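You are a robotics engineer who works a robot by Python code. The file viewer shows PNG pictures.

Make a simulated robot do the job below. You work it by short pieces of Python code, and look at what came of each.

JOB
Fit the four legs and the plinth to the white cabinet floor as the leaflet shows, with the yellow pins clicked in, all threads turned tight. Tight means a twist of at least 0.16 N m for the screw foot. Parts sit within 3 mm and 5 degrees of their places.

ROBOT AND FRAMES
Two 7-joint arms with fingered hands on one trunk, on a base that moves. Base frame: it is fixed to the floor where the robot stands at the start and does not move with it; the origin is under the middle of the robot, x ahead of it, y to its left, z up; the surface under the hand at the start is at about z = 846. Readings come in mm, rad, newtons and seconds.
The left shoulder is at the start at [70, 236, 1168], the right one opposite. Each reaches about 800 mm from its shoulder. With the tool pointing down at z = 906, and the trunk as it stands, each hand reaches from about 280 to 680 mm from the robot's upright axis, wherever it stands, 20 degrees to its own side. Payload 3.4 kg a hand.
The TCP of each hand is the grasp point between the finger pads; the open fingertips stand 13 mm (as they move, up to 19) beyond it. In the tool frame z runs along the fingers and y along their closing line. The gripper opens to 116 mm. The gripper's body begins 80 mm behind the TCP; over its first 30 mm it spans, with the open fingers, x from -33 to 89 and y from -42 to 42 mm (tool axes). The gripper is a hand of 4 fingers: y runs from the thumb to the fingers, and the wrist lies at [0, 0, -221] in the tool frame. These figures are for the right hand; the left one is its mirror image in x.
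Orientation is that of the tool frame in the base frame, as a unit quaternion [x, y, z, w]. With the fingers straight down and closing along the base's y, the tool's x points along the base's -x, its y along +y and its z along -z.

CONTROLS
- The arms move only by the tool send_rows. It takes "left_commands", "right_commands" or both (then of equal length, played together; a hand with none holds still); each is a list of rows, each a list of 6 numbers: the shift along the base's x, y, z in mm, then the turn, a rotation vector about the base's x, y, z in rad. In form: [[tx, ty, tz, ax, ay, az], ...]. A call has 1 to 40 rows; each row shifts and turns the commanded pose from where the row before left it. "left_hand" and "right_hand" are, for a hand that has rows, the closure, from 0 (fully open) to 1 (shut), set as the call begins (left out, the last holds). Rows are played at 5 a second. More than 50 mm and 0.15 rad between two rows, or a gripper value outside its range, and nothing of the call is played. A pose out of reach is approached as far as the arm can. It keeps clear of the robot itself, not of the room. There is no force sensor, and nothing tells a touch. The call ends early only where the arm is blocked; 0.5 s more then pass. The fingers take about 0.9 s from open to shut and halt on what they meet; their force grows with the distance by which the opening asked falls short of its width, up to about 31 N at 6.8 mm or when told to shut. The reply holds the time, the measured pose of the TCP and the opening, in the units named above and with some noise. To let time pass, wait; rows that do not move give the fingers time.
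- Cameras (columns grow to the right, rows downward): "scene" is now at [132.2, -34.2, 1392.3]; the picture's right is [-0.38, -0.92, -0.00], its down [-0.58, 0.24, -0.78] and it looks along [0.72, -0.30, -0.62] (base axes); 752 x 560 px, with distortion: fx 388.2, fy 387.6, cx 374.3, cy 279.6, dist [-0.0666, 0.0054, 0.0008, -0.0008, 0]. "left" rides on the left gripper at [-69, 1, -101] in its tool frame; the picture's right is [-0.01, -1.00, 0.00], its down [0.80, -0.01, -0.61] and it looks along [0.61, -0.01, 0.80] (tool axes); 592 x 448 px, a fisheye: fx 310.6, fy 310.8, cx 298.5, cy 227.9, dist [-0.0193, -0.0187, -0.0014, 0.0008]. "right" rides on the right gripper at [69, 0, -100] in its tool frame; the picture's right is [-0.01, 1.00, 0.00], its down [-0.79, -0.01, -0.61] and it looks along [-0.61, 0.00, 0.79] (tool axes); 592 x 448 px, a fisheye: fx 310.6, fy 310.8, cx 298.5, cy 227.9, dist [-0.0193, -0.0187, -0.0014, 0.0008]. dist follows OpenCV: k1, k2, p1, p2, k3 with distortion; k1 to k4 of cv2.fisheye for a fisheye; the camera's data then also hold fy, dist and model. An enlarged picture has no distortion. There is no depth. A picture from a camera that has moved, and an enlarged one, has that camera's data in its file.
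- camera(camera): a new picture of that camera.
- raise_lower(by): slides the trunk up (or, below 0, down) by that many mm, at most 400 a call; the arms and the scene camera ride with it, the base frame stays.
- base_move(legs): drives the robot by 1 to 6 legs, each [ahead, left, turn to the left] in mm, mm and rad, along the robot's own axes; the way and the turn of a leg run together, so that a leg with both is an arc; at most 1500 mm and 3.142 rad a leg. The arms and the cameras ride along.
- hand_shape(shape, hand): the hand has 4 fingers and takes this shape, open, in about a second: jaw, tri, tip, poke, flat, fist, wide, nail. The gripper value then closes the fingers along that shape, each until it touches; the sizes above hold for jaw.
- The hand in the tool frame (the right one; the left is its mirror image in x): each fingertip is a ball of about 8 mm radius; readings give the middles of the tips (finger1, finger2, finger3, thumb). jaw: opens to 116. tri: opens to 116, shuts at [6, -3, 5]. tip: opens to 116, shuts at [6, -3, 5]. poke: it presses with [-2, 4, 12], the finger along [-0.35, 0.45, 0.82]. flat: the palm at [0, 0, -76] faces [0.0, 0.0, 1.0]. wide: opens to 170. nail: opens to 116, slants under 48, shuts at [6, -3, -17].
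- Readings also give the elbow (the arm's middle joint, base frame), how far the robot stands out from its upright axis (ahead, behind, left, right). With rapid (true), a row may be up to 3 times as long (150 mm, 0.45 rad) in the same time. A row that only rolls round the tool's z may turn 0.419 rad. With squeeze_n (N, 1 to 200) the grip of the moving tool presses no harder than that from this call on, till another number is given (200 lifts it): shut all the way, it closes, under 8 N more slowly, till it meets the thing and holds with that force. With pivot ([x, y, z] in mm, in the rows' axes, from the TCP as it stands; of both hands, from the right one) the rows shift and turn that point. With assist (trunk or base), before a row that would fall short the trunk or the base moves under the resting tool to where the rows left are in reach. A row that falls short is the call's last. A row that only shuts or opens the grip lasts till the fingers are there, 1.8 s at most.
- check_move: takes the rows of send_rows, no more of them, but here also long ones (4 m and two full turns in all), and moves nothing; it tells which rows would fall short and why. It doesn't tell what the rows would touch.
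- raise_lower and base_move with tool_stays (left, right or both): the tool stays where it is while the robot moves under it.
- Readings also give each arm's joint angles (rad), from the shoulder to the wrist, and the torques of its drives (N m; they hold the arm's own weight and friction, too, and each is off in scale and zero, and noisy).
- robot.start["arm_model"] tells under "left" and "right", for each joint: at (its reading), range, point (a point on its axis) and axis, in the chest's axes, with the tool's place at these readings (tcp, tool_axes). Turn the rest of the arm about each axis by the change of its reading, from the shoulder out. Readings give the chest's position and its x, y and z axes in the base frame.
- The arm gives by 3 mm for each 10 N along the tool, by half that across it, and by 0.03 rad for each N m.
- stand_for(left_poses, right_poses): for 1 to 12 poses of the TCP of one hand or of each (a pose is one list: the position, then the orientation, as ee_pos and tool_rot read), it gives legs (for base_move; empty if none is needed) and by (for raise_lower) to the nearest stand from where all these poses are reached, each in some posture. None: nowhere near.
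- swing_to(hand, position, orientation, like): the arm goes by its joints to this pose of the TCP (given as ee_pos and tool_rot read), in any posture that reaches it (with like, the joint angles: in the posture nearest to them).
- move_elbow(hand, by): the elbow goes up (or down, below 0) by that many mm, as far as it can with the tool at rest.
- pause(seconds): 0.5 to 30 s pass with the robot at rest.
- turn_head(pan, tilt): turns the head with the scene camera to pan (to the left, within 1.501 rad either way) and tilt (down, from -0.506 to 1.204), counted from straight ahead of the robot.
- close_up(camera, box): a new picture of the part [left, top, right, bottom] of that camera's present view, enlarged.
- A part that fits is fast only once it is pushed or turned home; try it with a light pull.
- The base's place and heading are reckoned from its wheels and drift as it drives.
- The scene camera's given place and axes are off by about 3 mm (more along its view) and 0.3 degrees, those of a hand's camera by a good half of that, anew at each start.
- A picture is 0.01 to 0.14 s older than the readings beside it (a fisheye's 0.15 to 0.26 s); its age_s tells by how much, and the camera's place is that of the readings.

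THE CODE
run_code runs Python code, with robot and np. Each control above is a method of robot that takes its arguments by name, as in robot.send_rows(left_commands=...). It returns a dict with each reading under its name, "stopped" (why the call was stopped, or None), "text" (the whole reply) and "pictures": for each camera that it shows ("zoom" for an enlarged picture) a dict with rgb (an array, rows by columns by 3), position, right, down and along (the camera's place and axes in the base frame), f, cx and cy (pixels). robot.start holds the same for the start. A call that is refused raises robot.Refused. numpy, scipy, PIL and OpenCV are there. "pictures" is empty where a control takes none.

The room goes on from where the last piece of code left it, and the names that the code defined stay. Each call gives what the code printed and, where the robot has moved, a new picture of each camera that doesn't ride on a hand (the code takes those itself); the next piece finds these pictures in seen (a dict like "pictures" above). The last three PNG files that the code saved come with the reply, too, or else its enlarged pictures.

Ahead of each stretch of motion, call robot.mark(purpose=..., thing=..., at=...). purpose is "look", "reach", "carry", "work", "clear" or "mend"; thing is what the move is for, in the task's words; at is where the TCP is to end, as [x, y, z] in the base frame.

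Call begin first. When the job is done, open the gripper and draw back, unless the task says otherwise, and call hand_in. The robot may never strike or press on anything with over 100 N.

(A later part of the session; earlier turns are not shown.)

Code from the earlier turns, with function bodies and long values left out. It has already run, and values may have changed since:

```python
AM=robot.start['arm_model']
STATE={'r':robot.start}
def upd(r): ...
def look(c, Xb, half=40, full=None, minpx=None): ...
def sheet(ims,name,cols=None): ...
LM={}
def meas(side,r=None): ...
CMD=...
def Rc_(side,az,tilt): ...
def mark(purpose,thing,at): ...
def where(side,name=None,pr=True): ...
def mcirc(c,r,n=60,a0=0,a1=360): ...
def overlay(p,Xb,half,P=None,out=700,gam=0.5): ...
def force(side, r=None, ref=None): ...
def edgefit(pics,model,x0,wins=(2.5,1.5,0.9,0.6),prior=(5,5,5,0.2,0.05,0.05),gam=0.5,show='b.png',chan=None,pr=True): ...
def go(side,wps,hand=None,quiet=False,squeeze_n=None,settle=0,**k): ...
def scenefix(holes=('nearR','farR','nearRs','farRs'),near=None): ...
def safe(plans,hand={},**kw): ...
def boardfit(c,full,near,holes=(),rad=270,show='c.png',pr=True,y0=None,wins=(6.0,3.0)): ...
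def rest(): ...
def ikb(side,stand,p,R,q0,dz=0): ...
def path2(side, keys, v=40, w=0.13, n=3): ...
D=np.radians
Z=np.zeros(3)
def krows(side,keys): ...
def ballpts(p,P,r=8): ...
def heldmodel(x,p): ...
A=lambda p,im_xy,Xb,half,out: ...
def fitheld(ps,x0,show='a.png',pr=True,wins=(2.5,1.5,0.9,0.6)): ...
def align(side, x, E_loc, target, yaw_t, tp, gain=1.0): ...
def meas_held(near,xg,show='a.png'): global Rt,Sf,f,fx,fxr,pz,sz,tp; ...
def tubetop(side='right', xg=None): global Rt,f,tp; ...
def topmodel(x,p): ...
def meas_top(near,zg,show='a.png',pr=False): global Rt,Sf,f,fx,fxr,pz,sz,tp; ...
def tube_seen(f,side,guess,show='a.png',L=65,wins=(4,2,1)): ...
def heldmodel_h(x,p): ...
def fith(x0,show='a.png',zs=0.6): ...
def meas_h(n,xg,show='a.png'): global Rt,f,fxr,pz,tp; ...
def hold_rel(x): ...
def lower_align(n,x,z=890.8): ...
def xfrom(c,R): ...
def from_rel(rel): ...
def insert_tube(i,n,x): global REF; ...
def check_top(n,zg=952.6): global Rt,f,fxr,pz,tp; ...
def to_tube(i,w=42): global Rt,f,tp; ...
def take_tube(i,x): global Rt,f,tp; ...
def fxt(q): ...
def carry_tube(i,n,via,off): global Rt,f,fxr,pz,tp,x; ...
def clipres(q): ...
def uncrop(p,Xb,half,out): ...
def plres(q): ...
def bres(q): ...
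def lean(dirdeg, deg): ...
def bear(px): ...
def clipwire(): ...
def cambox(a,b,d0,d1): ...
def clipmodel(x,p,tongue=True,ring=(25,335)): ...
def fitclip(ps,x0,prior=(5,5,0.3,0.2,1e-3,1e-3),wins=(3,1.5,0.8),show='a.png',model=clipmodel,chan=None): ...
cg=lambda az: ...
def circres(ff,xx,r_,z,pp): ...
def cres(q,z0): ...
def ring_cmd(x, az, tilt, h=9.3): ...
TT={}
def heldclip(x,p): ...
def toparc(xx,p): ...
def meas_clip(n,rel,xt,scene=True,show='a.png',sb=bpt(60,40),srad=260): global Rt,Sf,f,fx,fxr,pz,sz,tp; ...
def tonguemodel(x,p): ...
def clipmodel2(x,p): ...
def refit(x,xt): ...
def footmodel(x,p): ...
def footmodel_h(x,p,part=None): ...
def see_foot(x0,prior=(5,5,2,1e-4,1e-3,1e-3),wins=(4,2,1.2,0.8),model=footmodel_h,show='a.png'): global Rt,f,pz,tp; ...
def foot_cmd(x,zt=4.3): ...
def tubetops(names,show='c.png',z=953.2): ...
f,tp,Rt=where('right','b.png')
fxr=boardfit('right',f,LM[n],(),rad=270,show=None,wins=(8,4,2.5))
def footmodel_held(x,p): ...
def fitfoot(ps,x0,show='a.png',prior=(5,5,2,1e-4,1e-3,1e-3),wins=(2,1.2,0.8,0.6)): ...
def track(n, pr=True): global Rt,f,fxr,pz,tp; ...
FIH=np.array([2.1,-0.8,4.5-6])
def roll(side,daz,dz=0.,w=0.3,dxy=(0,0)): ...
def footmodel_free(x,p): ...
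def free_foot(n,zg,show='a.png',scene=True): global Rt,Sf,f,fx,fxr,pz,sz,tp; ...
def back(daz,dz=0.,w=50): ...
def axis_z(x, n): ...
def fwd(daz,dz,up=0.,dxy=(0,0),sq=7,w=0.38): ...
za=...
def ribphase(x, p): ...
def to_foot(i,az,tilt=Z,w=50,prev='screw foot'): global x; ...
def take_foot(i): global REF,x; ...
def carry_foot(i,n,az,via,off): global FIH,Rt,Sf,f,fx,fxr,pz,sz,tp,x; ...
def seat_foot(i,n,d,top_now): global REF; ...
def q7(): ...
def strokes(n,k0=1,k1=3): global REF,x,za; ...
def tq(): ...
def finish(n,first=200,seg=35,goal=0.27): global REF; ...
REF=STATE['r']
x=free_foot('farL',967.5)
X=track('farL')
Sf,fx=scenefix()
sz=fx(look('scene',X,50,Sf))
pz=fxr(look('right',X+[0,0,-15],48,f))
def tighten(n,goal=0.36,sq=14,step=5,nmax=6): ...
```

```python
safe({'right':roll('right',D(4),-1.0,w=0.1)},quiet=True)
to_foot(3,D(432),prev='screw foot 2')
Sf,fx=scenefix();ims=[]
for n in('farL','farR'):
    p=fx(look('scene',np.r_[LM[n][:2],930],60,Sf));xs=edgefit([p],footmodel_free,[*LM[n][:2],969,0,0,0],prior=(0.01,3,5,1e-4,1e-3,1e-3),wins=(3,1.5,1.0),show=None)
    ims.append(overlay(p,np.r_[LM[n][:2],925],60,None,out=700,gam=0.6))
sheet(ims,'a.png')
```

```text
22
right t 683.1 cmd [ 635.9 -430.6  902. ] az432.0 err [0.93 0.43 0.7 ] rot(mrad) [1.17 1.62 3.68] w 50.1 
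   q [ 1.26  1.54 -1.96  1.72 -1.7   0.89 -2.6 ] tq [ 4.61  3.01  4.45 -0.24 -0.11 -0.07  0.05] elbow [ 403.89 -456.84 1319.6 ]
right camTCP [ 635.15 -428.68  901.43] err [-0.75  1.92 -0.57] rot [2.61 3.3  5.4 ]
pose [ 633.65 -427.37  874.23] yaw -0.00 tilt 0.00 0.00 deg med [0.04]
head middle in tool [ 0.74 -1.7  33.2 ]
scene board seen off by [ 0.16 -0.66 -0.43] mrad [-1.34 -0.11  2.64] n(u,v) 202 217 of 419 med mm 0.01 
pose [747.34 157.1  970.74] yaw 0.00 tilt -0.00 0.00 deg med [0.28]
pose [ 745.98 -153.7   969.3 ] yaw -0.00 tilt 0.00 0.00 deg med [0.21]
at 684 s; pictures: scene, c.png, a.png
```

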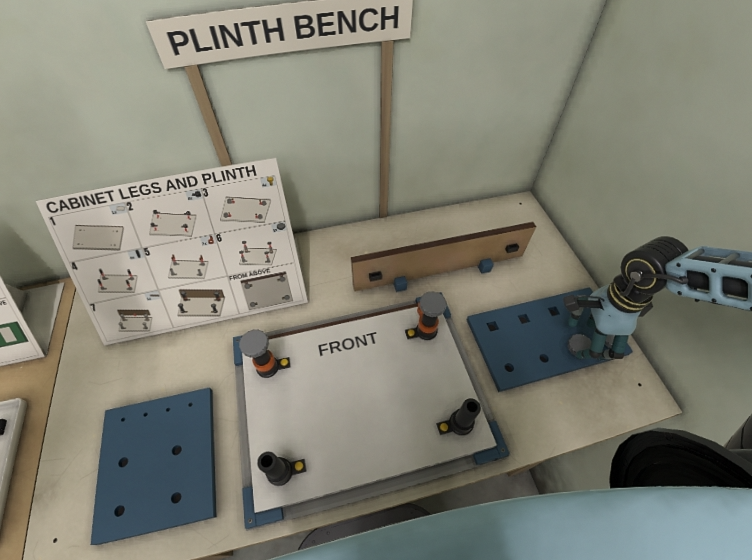

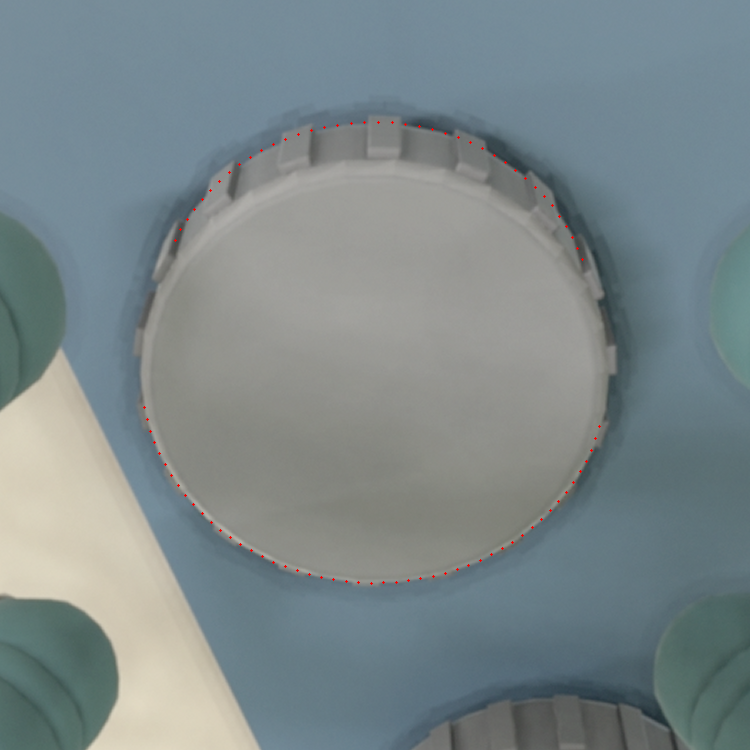

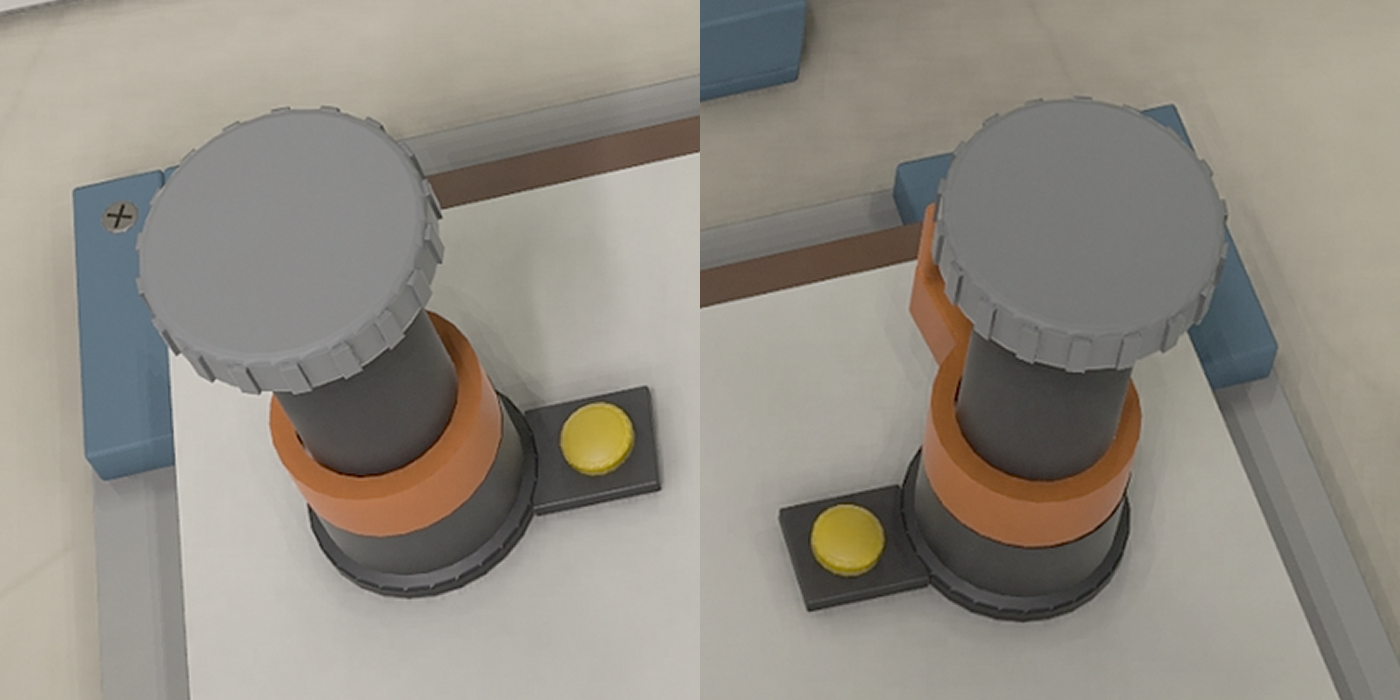

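```python
tubetops(['nearL','nearR'],show='b.png')
if take_foot(3): carry_foot(3,'nearL',D(538),[((640,-370,1000),0.1),((620,0,1020),0.72)],[1.5,-1.5])
```

```text
nearL [561.86 158.27 953.2 ] [-0.49  0.41]
nearR [ 561.13 -152.77  953.2 ] [ 0.15 -0.63]
right camTCP [ 633.56 -430.71  874.48] err [-1.17  1.22  0.68] rot [2.42 1.21 4.45]
pose [ 634.23 -426.86  874.82] yaw -0.00 tilt 0.00 0.00 deg med [0.06]
head middle in tool [ 3.86 -0.53  5.67]
[ 0.99  1.22 -1.37]
[[18.6, 23.2, 5.3], [-19.1, 22.2, 4.6], [-19.3, -21.6, 3.9], [18.9, -21.4, 4.5]] [-0.33  0.17  2.01]
right t 692.7 cmd [563.36 156.77 989.  ] az538.0 err [ 0.11 -1.26  2.6 ] rot(mrad) [-4.41  0.74  6.96] w 28.0 
   q [ 1.32 -0.07 -1.8   1.78 -1.86  1.42 -2.78] tq [ 9.5  -0.87  6.15  1.4  -0.01 -0.01 -0.04] elbow [ 632.45 -134.56 1265.  ]
right camTCP [563.43 158.32 991.06] err [0.07 1.56 2.06] rot [-4.46 -0.2   8.4 ]
[[18.5, 21.7, 4.0], [-19.1, 22.2, 4.6], [-18.6, -20.7, 4.0], [19.1, -20.8, 4.5]]
right board seen off by [0.19 0.24 0.07] mrad [-0.84 -0.21 -0.63] n(u,v) 118 56 of 178 med mm 0.02 
scene board seen off by [ 0.22 -0.7  -0.32] mrad [-1.3   0.27  0.19] n(u,v) 121 117 of 238 med mm 0.01 
pose [562.04 157.78 992.5 ] yaw -0.00 tilt 0.00 0.00 deg med [0.11]
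middle in tool [ 1.19 -0.31  4.49]
off [ 0.18 -0.49]
at 693 s; pictures: scene, b.png, c.png, a.png
```

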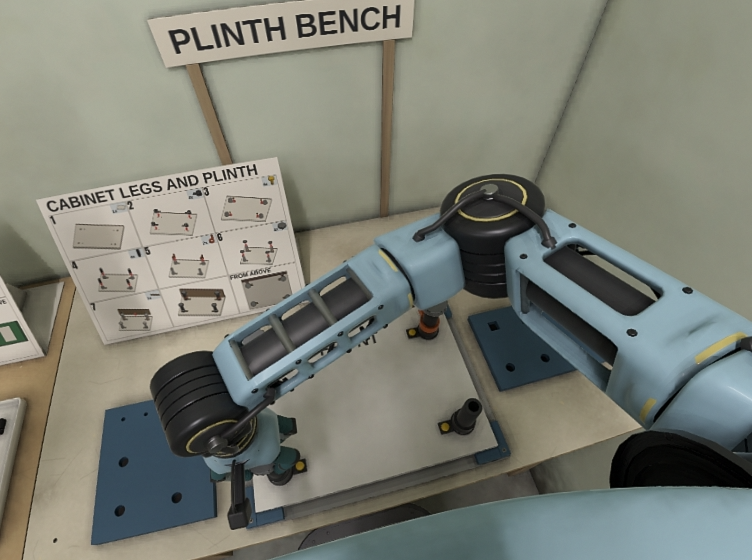

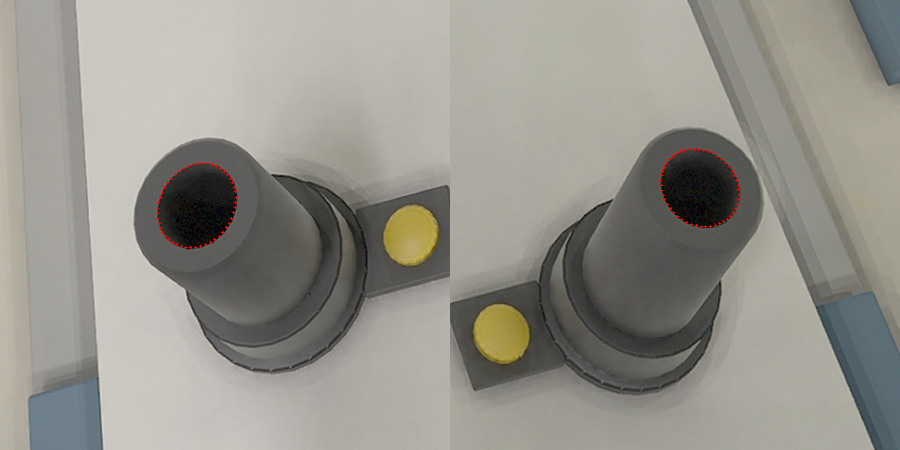

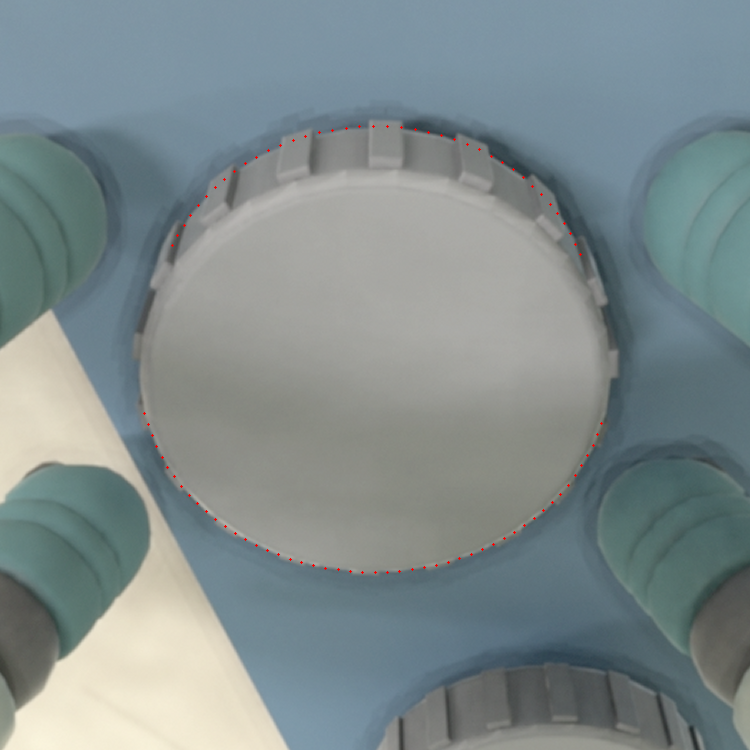

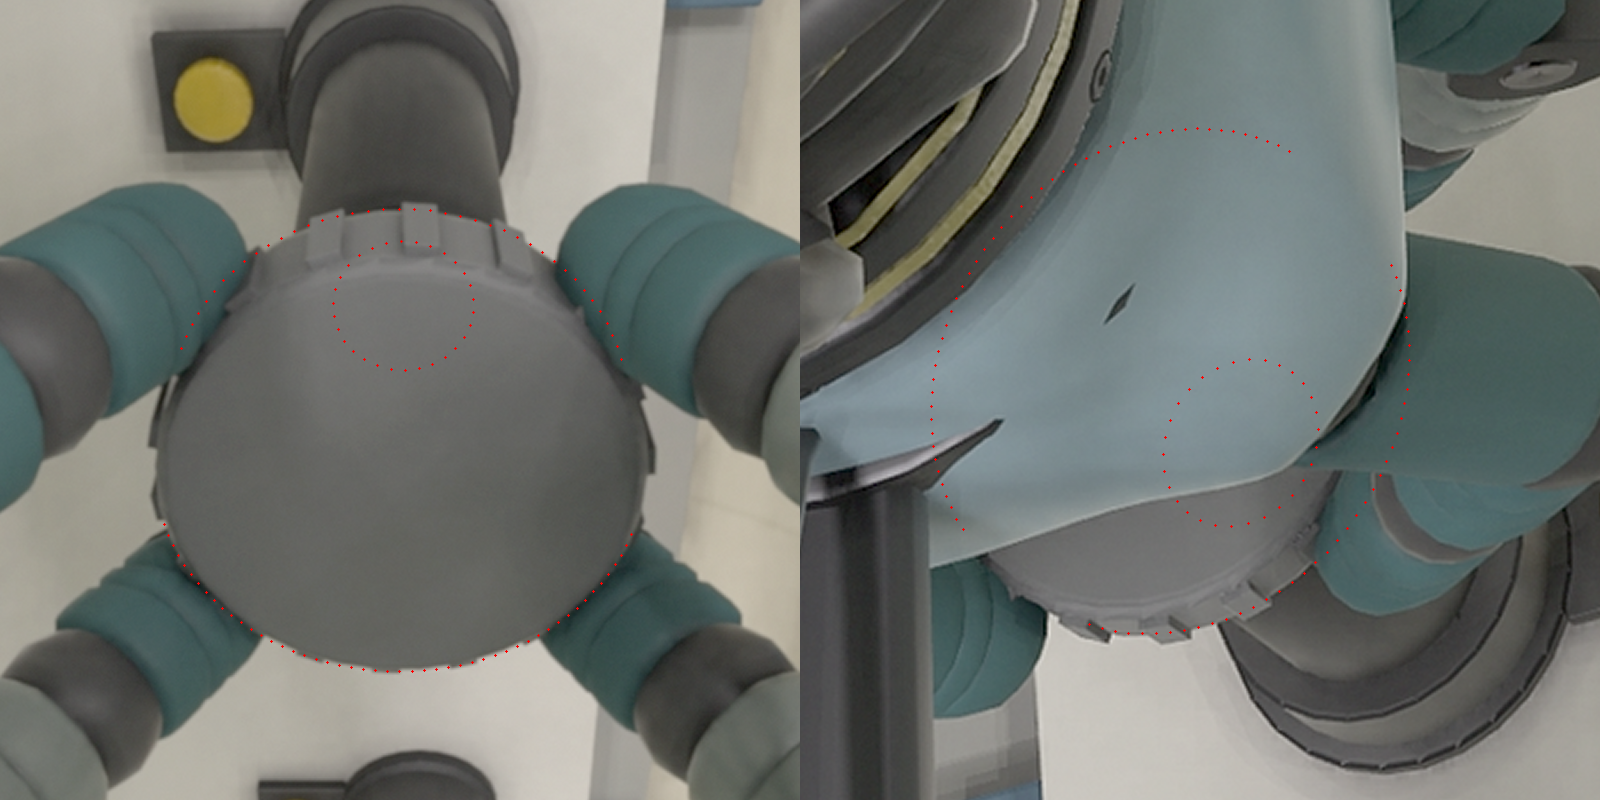

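```python
TOT={}
def strokes(n,k0=1,k1=4):
    global x,za,REF
    for k in range(k0,k1+1):
        a=min(2.93-q7(),D(338));TOT[n]=TOT.get(n,0)+np.degrees(a)
        if k==1:
            r=safe({'right':roll('right',-a,-a/6.283*2.5,w=0.38)},quiet=True);print('  stroke end tq7',r['right_joint torques'][6],'q7',q7(),'F',force('right',None,REF))
        else:
            d=Rt@(Rt.T@(x[:3]+[0,0,-6]+fxr.y[:3]-tp)-[0.0,-0.6,5.6])
            r=fwd(-a,-a/6.283*2.5-0.5,up=float(np.clip(d[2],-1.5,1.5)),dxy=np.clip(d[:2]*0.4,-0.6,0.6),sq=8)
        if r['right_joint torques'][6]>0.2: print('TIGHT?');return False
        r=back(min(q7()+2.93,D(338) if k<4 else D(1440-TOT[n]+100)),1.5 if k==1 else 0.5);REF=STATE['r'];x=free_foot(n,979.5-TOT[n]/360*2.5-1.5);za=axis_z(x,n);print(k,round(TOT[n]),'top on axis',za,'q7',q7(),'zerr',tp[2]-CMD['right']['p'][2])
        if x[2]>979.5-TOT[n]/360*2.5+2.0: print('LAGS');return False
    return True
n='nearL';ok=seat_foot(3,n,(-0.1,0.3),x[2]);print(ok)
if ok: ok=strokes(n)
```

```text
[ 0.12 -0.09  1.31]
top [561.09 158.05 979.44] off [-0.76 -0.21] F [1.23 0.08 9.31] tq7 0.02 q7 -2.782 zerr 3.4
True
  stroke end tq7 0.04 q7 2.679 F [ 2.76 -0.98  4.88]
pose [563.2  157.48 977.2 ] yaw 0.00 tilt 0.00 0.00 deg med [0.11]
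middle in tool [-1.37 -0.6   4.08]
1 327 top on axis 978.8659983052668 q7 -2.639 zerr 1.5944880260893797
  stroke end: tq7 0.0 q7 2.66 w 28.8 F [ 3.4  -0.91 -5.94] zerr 0.6 t 708.0
pose [563.76 157.76 972.98] yaw -0.00 tilt 0.00 0.00 deg med [0.12]
middle in tool [-0.91 -0.66  6.1 ]
2 646 top on axis 975.4094744434638 q7 -2.658 zerr 0.524225258565707
  stroke end: tq7 0.06 q7 2.658 w 27.7 F [ 2.25 -0.97 -3.79] zerr 0.1 t 717.9
pose [563.64 157.73 971.27] yaw -0.00 tilt -0.00 0.00 deg med [0.12]
middle in tool [-0.62  0.02  4.64]
3 967 top on axis 973.4954830390053 q7 -2.662 zerr -0.3536547235638636
  stroke end: tq7 0.05 q7 2.676 w 30.5 F [ 3.04 -0.73 -3.07] zerr -0.5 t 727.0
pose [562.62 156.51 968.99] yaw 0.00 tilt 0.00 0.00 deg med [0.14]
middle in tool [0.87 0.24 4.9 ]
4 1287 top on axis 971.3817481287779 q7 -1.511 zerr 0.24043312289325058
at 731 s; pictures: scene, a.png
```

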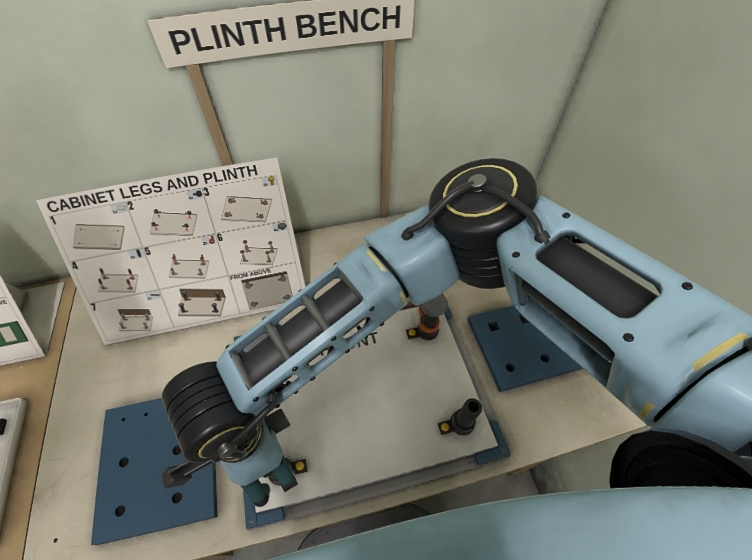

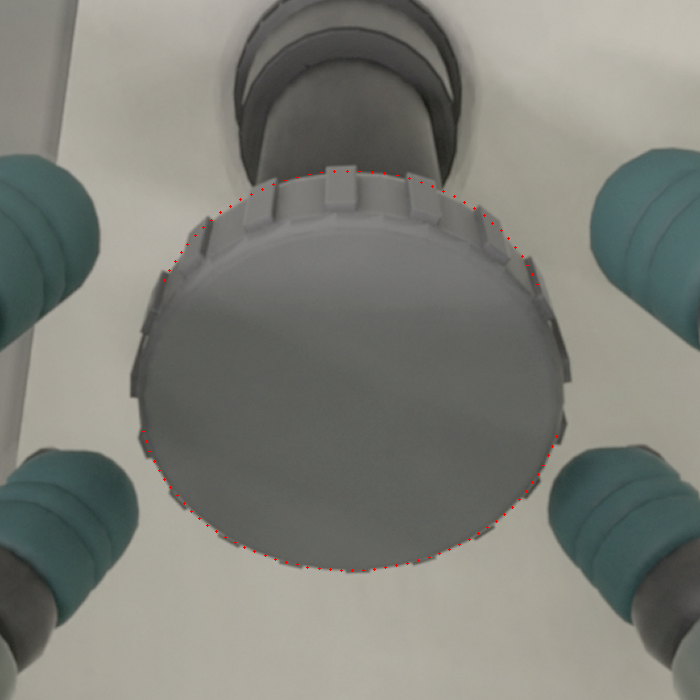

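```python
def finish(n,first,goal=0.35):
    d=Rt@(Rt.T@(x[:3]+[0,0,-6]+fxr.y[:3]-tp)-[0.0,-0.6,5.6]);tot=first
    r=fwd(-D(first),-first/360*2.5-1.2,up=float(np.clip(d[2],-1.5,1.5)),dxy=np.clip(d[:2]*0.4,-0.6,0.6),sq=11);k=0
    while tq()<goal and k<14:
        a=D(20 if tq()<0.14 else 7);k+=1
        if q7()+a>2.96: print('range used',tot);return False
        safe({'right':roll('right',-a,-a/6.283*2.5,w=0.2)},quiet=True);tot+=np.degrees(a);print('   ',round(TOT[n]+tot),'tq7',tq(),'w',STATE['r']['right_grip_width'])
    rest();print('holds',tq());return tq()>0.28
ok=finish(n,140);print(ok)
X=track(n);pz=fxr(look('right',X+[0,0,-30],55,f));xx=fitfoot([pz],np.r_[X,0,0,0],None,prior=(5,5,1,1e-4,1e-3,1e-3));sheet([overlay(pz,X+[0,0,-40],55,None,out=800,gam=0.55)],'a.png')
```

```text
stroke end: tq7 0.0 q7 0.855 w 28.9 F [ 1.5  -0.78  0.71] zerr -0.8 t 734.5
    1447 tq7 0.16 w 28.9
    1454 tq7 0.15 w 28.9
    1461 tq7 0.24 w 29.2
    1468 tq7 0.27 w 29.2
    1475 tq7 0.56 w 29.6
holds 0.54
True
top [561.76 158.37 967.7 ] off [-0.1  0.1] F [ 2.66 -0.54  0.94] tq7 0.54 q7 1.627 zerr -2.5
pose [561.2  158.71 968.34] yaw -0.00 tilt 0.00 -0.00 deg med [0.1]
middle in tool [0.76 0.16 3.85]
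at 740 s; pictures: scene, a.png
```

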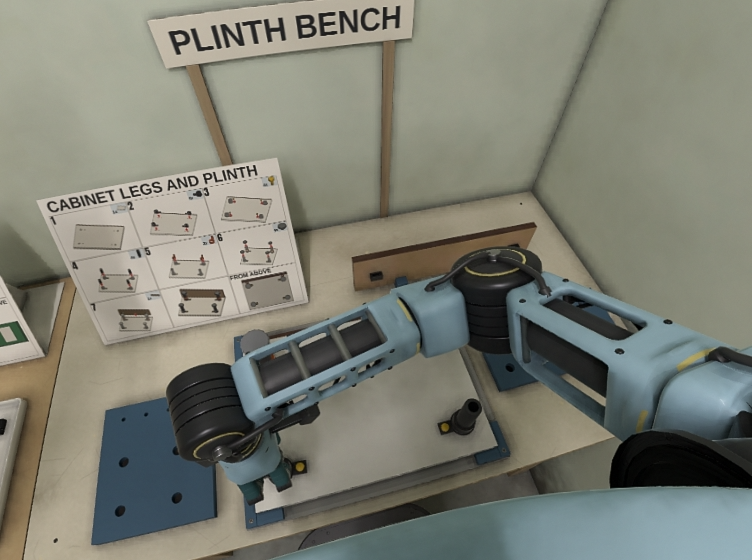

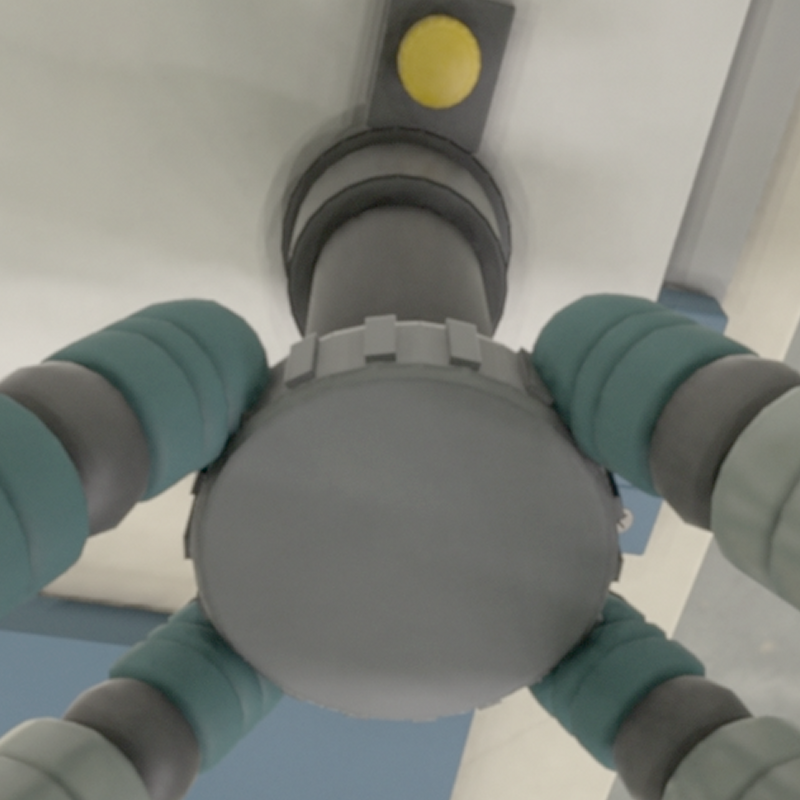

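```python
safe({'right':roll('right',D(4),-0.5,w=0.1)},quiet=True)
to_foot(4,D(429),w=48,prev='screw foot 3')
```

```text
29
right t 749.6 cmd [ 635.4 -504.9  902. ] az429.0 err [ 0.    0.68 -0.6 ] rot(mrad) [2.8  0.37 5.47] w 48.8 
   q [ 1.1   1.53 -1.8   1.46 -1.5   0.87 -2.87] tq [ 5.35  5.06  4.59 -0.97 -0.08  0.01  0.04] elbow [ 402.75 -454.94 1317.7 ]
right camTCP [ 636.03 -503.31  901.83] err [ 0.63  1.59 -0.17] rot [0.5  1.13 6.53]
pose [ 634.72 -501.42  875.41] yaw -0.00 tilt 0.00 -0.00 deg med [0.06]
head middle in tool [ 1.31 -1.85 32.42]
at 750 s; pictures: scene, c.png
```

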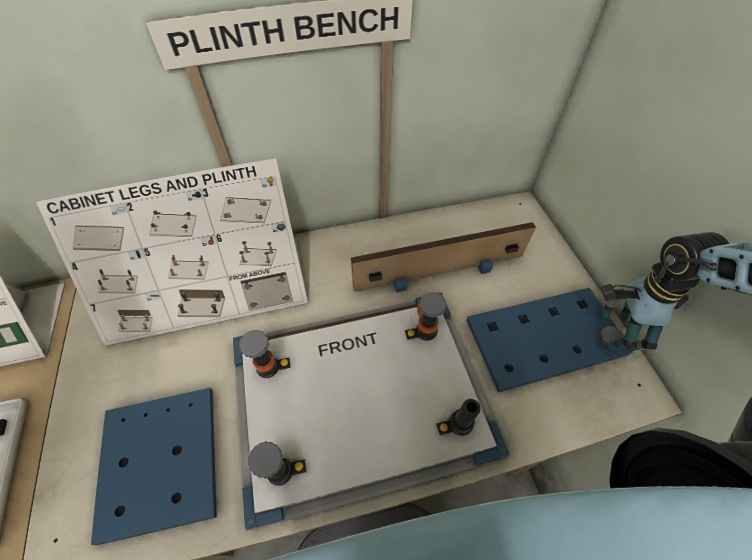

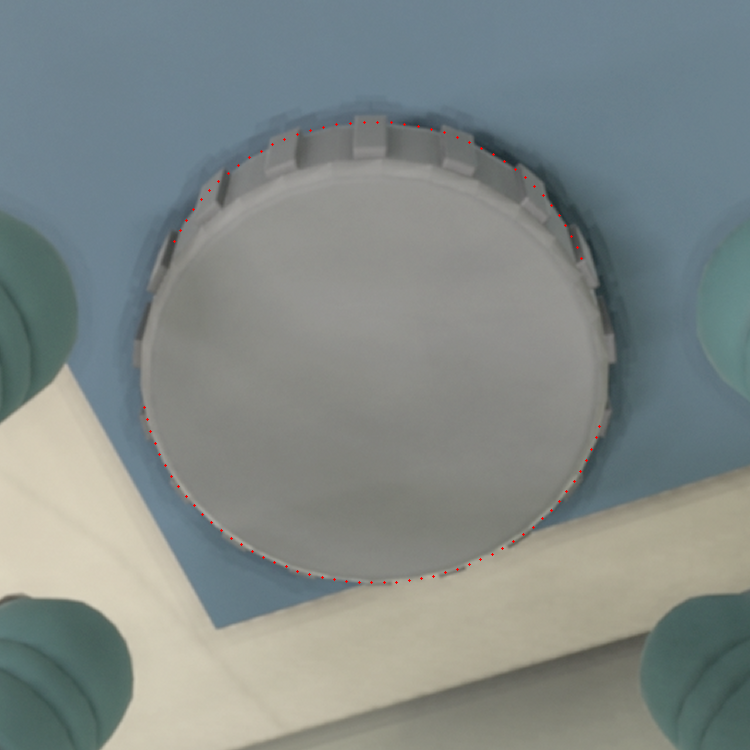

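```python
print(np.array(AM['right']['range']))
for z in (1000,989,978,967):
    rows=krows('right',[(np.array([630,-400,1000.]),D(440),Z),(np.array([600,-250,1000.]),D(480),Z),(np.array([562,-153,float(z)]),D(510),Z)])
    print(z,robot.check_move(right_commands=rows)['text'][:400])
q0=np.array([1.26,1.19,-1.89,2.43,-2.13,1.28,-2.8])
for dz in(168,200,220):
    for z in(1000,989,967): print(dz,z,ikb('right',(303.4,58.3,0),[562,-153,z],Rc_('right',D(510),Z),q0,dz))
```

```text
[[-1.15  2.97]
 [-0.4   2.57]
 [-2.57  2.57]
 [ 0.03  2.51]
 [-2.86  2.86]
 [-2.01  2.01]
 [-3.    3.  ]]
1000 right hand would fall short: row 3 (row 3: joint 4 at its end (1 is at the shoulder); short by 32.0 mm and 0.175 rad; the last pose is in reach with the trunk moved by 50.0 mm; with assist the robot looks for a place from which the rows are in reach)
right fingertips at the last pose, as now bent (base frame): [[383.0, -424.0, 995.0], [399.0, -458.0, 995.0], [341.0, -485.0, 995.0], [325.0, -450.0,
989 right hand would fall short: row 3 (row 3: joint 4 at its end (1 is at the shoulder); short by 9.0 mm and 0.052 rad; the last pose is in reach with the trunk moved by 50.0 mm; with assist the robot looks for a place from which the rows are in reach)
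right fingertips at the last pose, as now bent (base frame): [[383.0, -424.0, 984.0], [399.0, -458.0, 984.0], [341.0, -485.0, 984.0], [325.0, -450.0, 
978 every row is in reach
right fingertips at the last pose, as now bent (base frame): [[383.0, -424.0, 973.0], [399.0, -458.0, 973.0], [341.0, -485.0, 973.0], [325.0, -450.0, 973.0]]
967 every row is in reach
right fingertips at the last pose, as now bent (base frame): [[383.0, -424.0, 962.0], [399.0, -458.0, 962.0], [341.0, -485.0, 962.0], [325.0, -450.0, 962.0]]
168 1000 (array([ 0.43,  1.21, -0.96,  2.51, -2.14,  1.58, -3.  ]), np.float64(0.7055062021964393), array([ 435.92, -424.  , 1236.89]), np.float64(234.66607114516958))
168 989 (array([ 0.38,  1.21, -0.96,  2.51, -2.2 ,  1.55, -3.  ]), np.float64(0.28350686945680026), array([ 430.94, -424.55, 1235.19]), np.float64(234.67084167176813))
168 967 (array([ 1.25,  1.24, -1.92,  2.48, -2.17,  1.27, -2.84]), np.float64(3.505753444645666e-06), array([ 476.88, -426.43, 1292.62]), np.float64(243.6138760361552))
200 1000 (array([ 1.25,  1.24, -1.92,  2.48, -2.17,  1.28, -2.84]), np.float64(3.4777398824345027e-06), array([ 476.64, -426.59, 1324.98]), np.float64(243.0006024552264))
200 989 (array([ 1.23,  1.22, -1.93,  2.46, -2.2 ,  1.25, -2.83]), np.float64(4.006064284167996e-06), array([ 479.35, -424.68, 1320.99]), np.float64(249.88395694687748))
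200 967 (array([ 1.18,  1.19, -1.96,  2.4 , -2.25,  1.21, -2.82]), np.float64(5.8730362622398085e-06), array([ 484.86, -420.37, 1312.62]), np.float64(264.48697357368496))
220 1000 (array([ 1.21,  1.21, -1.94,  2.43, -2.22,  1.24, -2.83]), np.float64(4.693049659244555e-06), array([ 481.6 , -422.99, 1337.63]), np.float64(255.7299897892536))
220 989 (array([ 1.19,  1.19, -1.96,  2.4 , -2.25,  1.21, -2.82]), np.float64(5.683383021690788e-06), array([ 484.36, -420.79, 1333.4 ]), np.float64(263.11691058488975))
220 967 (array([ 1.15,  1.15, -1.98,  2.34, -2.3 ,  1.17, -2.81]), np.float64(7.830663285488697e-06), array([ 489.81, -415.93, 1324.52]), np.float64(278.6070055156428))
at 750 s; pictures: scene
```

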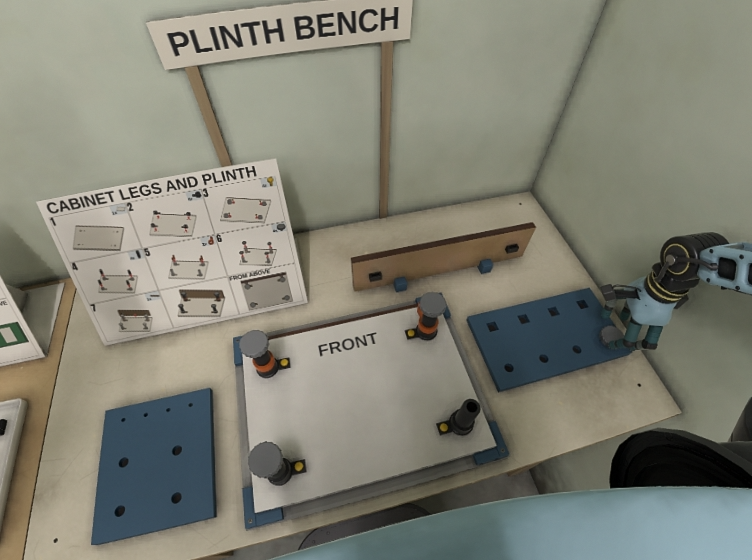

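```python
def trunk(by):
    r=upd(robot.raise_lower(by=by))
    for s in CMD: CMD[s]=dict(CMD[s],p=CMD[s]['p']+[0,0,float(by)])
    print('chest',r['chest position'],[(s,meas(s)[0]-CMD[s]['p']) for s in CMD])
def carry_foot(i,n,az,via,off,lift=True):
    global x,f,tp,Rt,fxr,pz,Sf,fx,sz,FIH
    c=CMD['right']['p'];a0=CMD['right']['az'];t0=CMD['right']['tilt'];tg=np.r_[TT[n][:2]+off,989];mark('carry','screw foot %d'%i,[*tg[:2],978])
    dv=(tg-c)[:2];dv/=np.linalg.norm(dv);v_=[(np.array(q,float),a0+(az-a0)*k,Z) for q,k in via]
    pl=path2('right',([(c+[0,0,12],a0,t0),(c+[0,0,40],a0,t0)] if lift else [])+v_+[(tg+np.r_[-dv*14,13],az-D(2),Z),(tg,az,Z)],v=40,w=0.147)
    safe({'right':pl});rest();f,tp,Rt=where('right');print(STATE['r']['right_fingertips'])
    fxr=boardfit('right',f,LM[n],(),rad=270,show=None,wins=(8,4,2.5));x0=np.r_[tp+Rt@[2.1,-0.8,-1.5]-fxr.y[:3],0,0,0]
    pz=fxr(look('right',x0[:3]+[0,0,-15],48,f));Sf,fx=scenefix();sz=fx(look('scene',x0[:3],50,Sf))
    x=fitfoot([pz],x0,None,prior=(5,5,0.4,1e-4,1e-3,1e-3));FIH=Rt.T@(x[:3]+fxr.y[:3]-tp);print('off',x[:2]-TT[n][:2])
    sheet([overlay(p,x[:3]+[0,0,-18],42,np.r_[footmodel(x,p)[0]+x[:3],mcirc(TT[n][:3],8.3,30)[0]],out=800,gam=0.6) for p in (pz,sz)],'a.png')
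if take_foot(4):
    mark('carry','screw foot 4',[*TT['nearR'][:2],978]);trunk(50)
    carry_foot(4,'nearR',D(510),[((625,-440,975),0.1),((592,-290,1005),0.6)],[1.0,-1.5],lift=False)
```

```text
right camTCP [ 632.44 -504.48  873.11] err [-1.84  1.17 -1.47] rot [1.11 1.85 4.81]
pose [ 633.07 -501.37  874.44] yaw -0.00 tilt 0.00 -0.00 deg med [0.11]
head middle in tool [ 3.12 -0.5   4.67]
[ 0.81  0.46 -0.37]
[[19.1, 23.3, 4.2], [-18.5, 21.8, 4.0], [-19.2, -20.0, 4.0], [19.4, -21.8, 4.0]] [0.28 0.46 0.2 ]
chest [276.9, -137.6, 1390.7] [('left', array([-0.74,  1.69,  0.8 ])), ('right', array([-0.76,  0.05, -2.01]))]
right t 759.4 cmd [ 562.13 -154.27  989.  ] az510.0 err [-1.51 -0.67 -1.8 ] rot(mrad) [-2.   -0.11  5.11] w 28.6 
   q [ 1.07  1.2  -1.84  2.41 -2.27  1.25 -2.83] tq [ 5.85  3.12  3.5   2.49  0.05 -0.08 -0.03] elbow [ 477.38 -426.7  1322.6 ]
right camTCP [ 560.64 -153.65  988.04] err [-1.49  0.62 -0.96] rot [ 0.19 -0.2   6.25]
[[19.6, 21.8, 4.4], [-19.2, 21.2, 4.3], [-19.2, -20.0, 4.0], [18.8, -20.5, 4.4]]
right board seen off by [-1.23  2.23 -0.1 ] mrad [-1.12  0.05 -0.09] n(u,v) 25 31 of 58 med mm 0.01 
scene board seen off by [ 0.12 -0.58 -0.33] mrad [-1.38 -0.11  2.57] n(u,v) 193 151 of 344 med mm 0.01 
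pose [ 559.64 -155.17  989.55] yaw -0.00 tilt 0.00 0.00 deg med [0.15]
middle in tool [ 2.28 -0.49  4.59]
off [-1.49 -2.4 ]
at 760 s; pictures: scene, c.png, a.png
```

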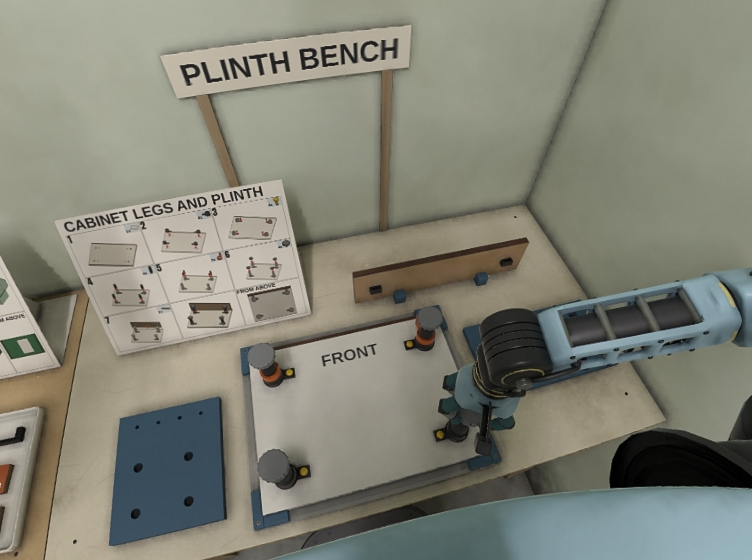

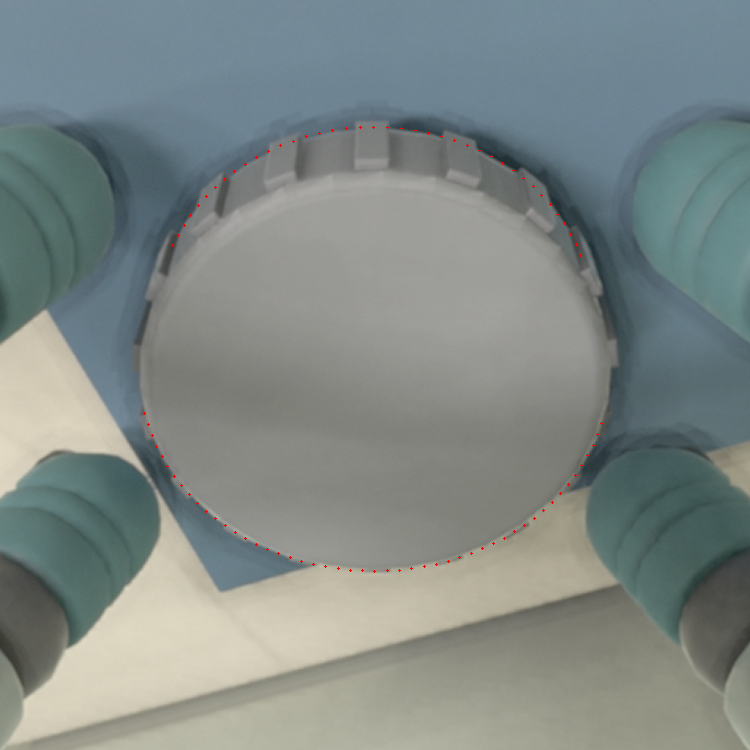

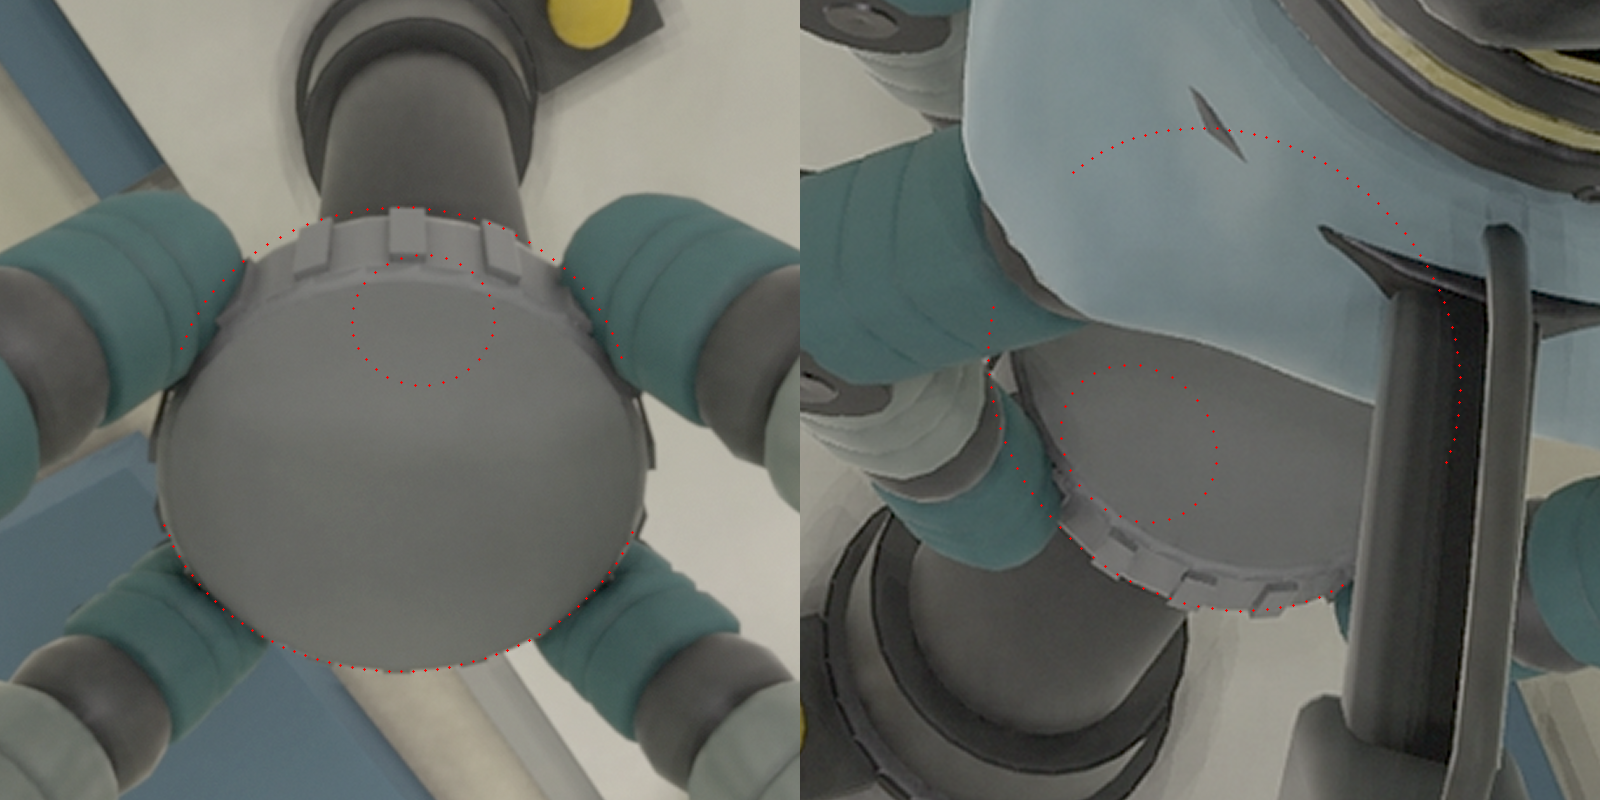

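```python
import inspect
n='nearR'
REF=STATE['r'];mark('carry','screw foot 4',[*TT[n][:2],980])
c=CMD['right']['p']
go('right',[c+[1.4,2.5,-0.5]],v=3,ease=False,quiet=True,settle=1);rest()
X=track(n)
```

```text
top [ 561.21 -152.83  988.26] off [ 0.08 -0.05] F [ 0.08 -0.03 -0.  ] tq7 0.0 q7 -2.829 zerr -1.8
at 761 s; pictures: scene, 3283_zoom.png, 3284_zoom.png, 3285_zoom.png
```

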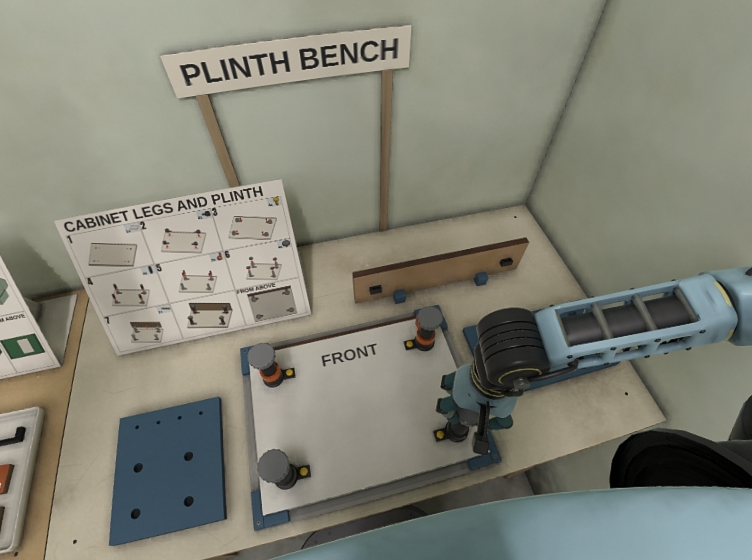

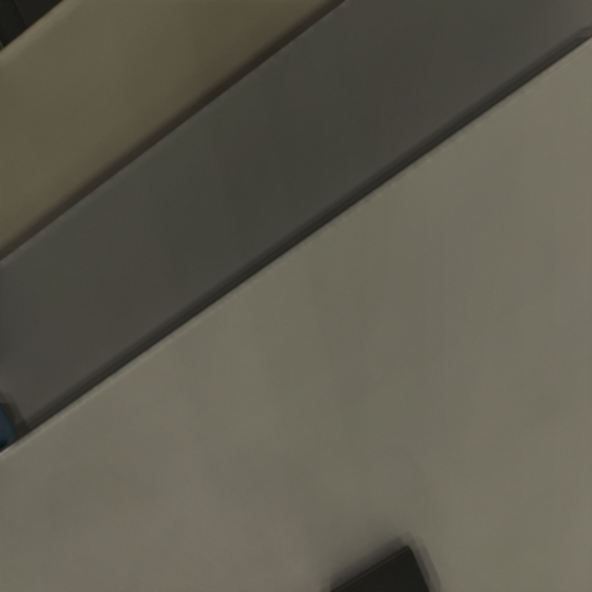

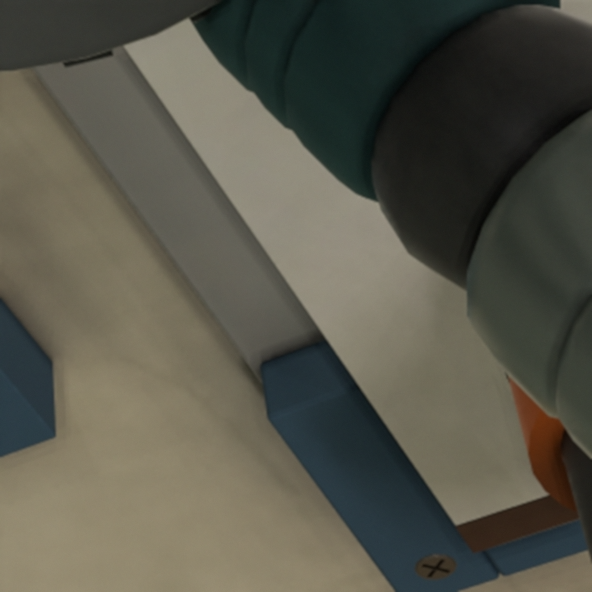

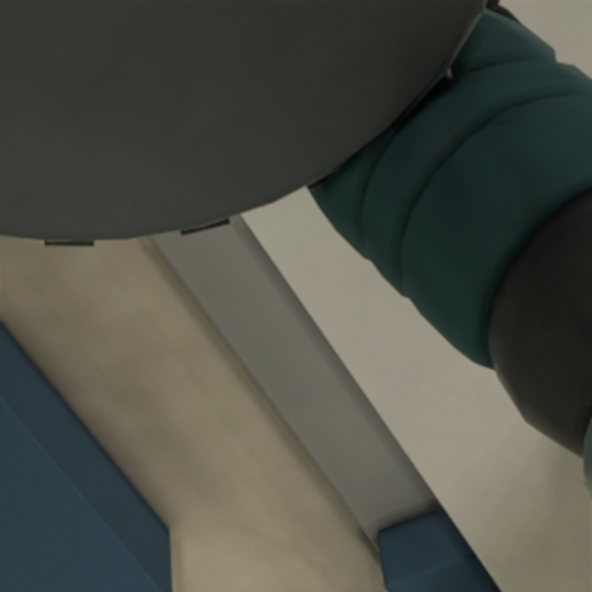

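```python
ok=seat_foot(4,n,(0,0),X[2]);print(ok)
```

```text
[-0.08  0.03  0.04]
top [ 560.99 -152.11  978.84] off [-0.14  0.66] F [ 0.43 -0.25  2.66] tq7 0.02 q7 -2.824 zerr -0.3
True
at 764 s; pictures: scene, 3291_zoom.png, 3292_zoom.png, 3293_zoom.png
```

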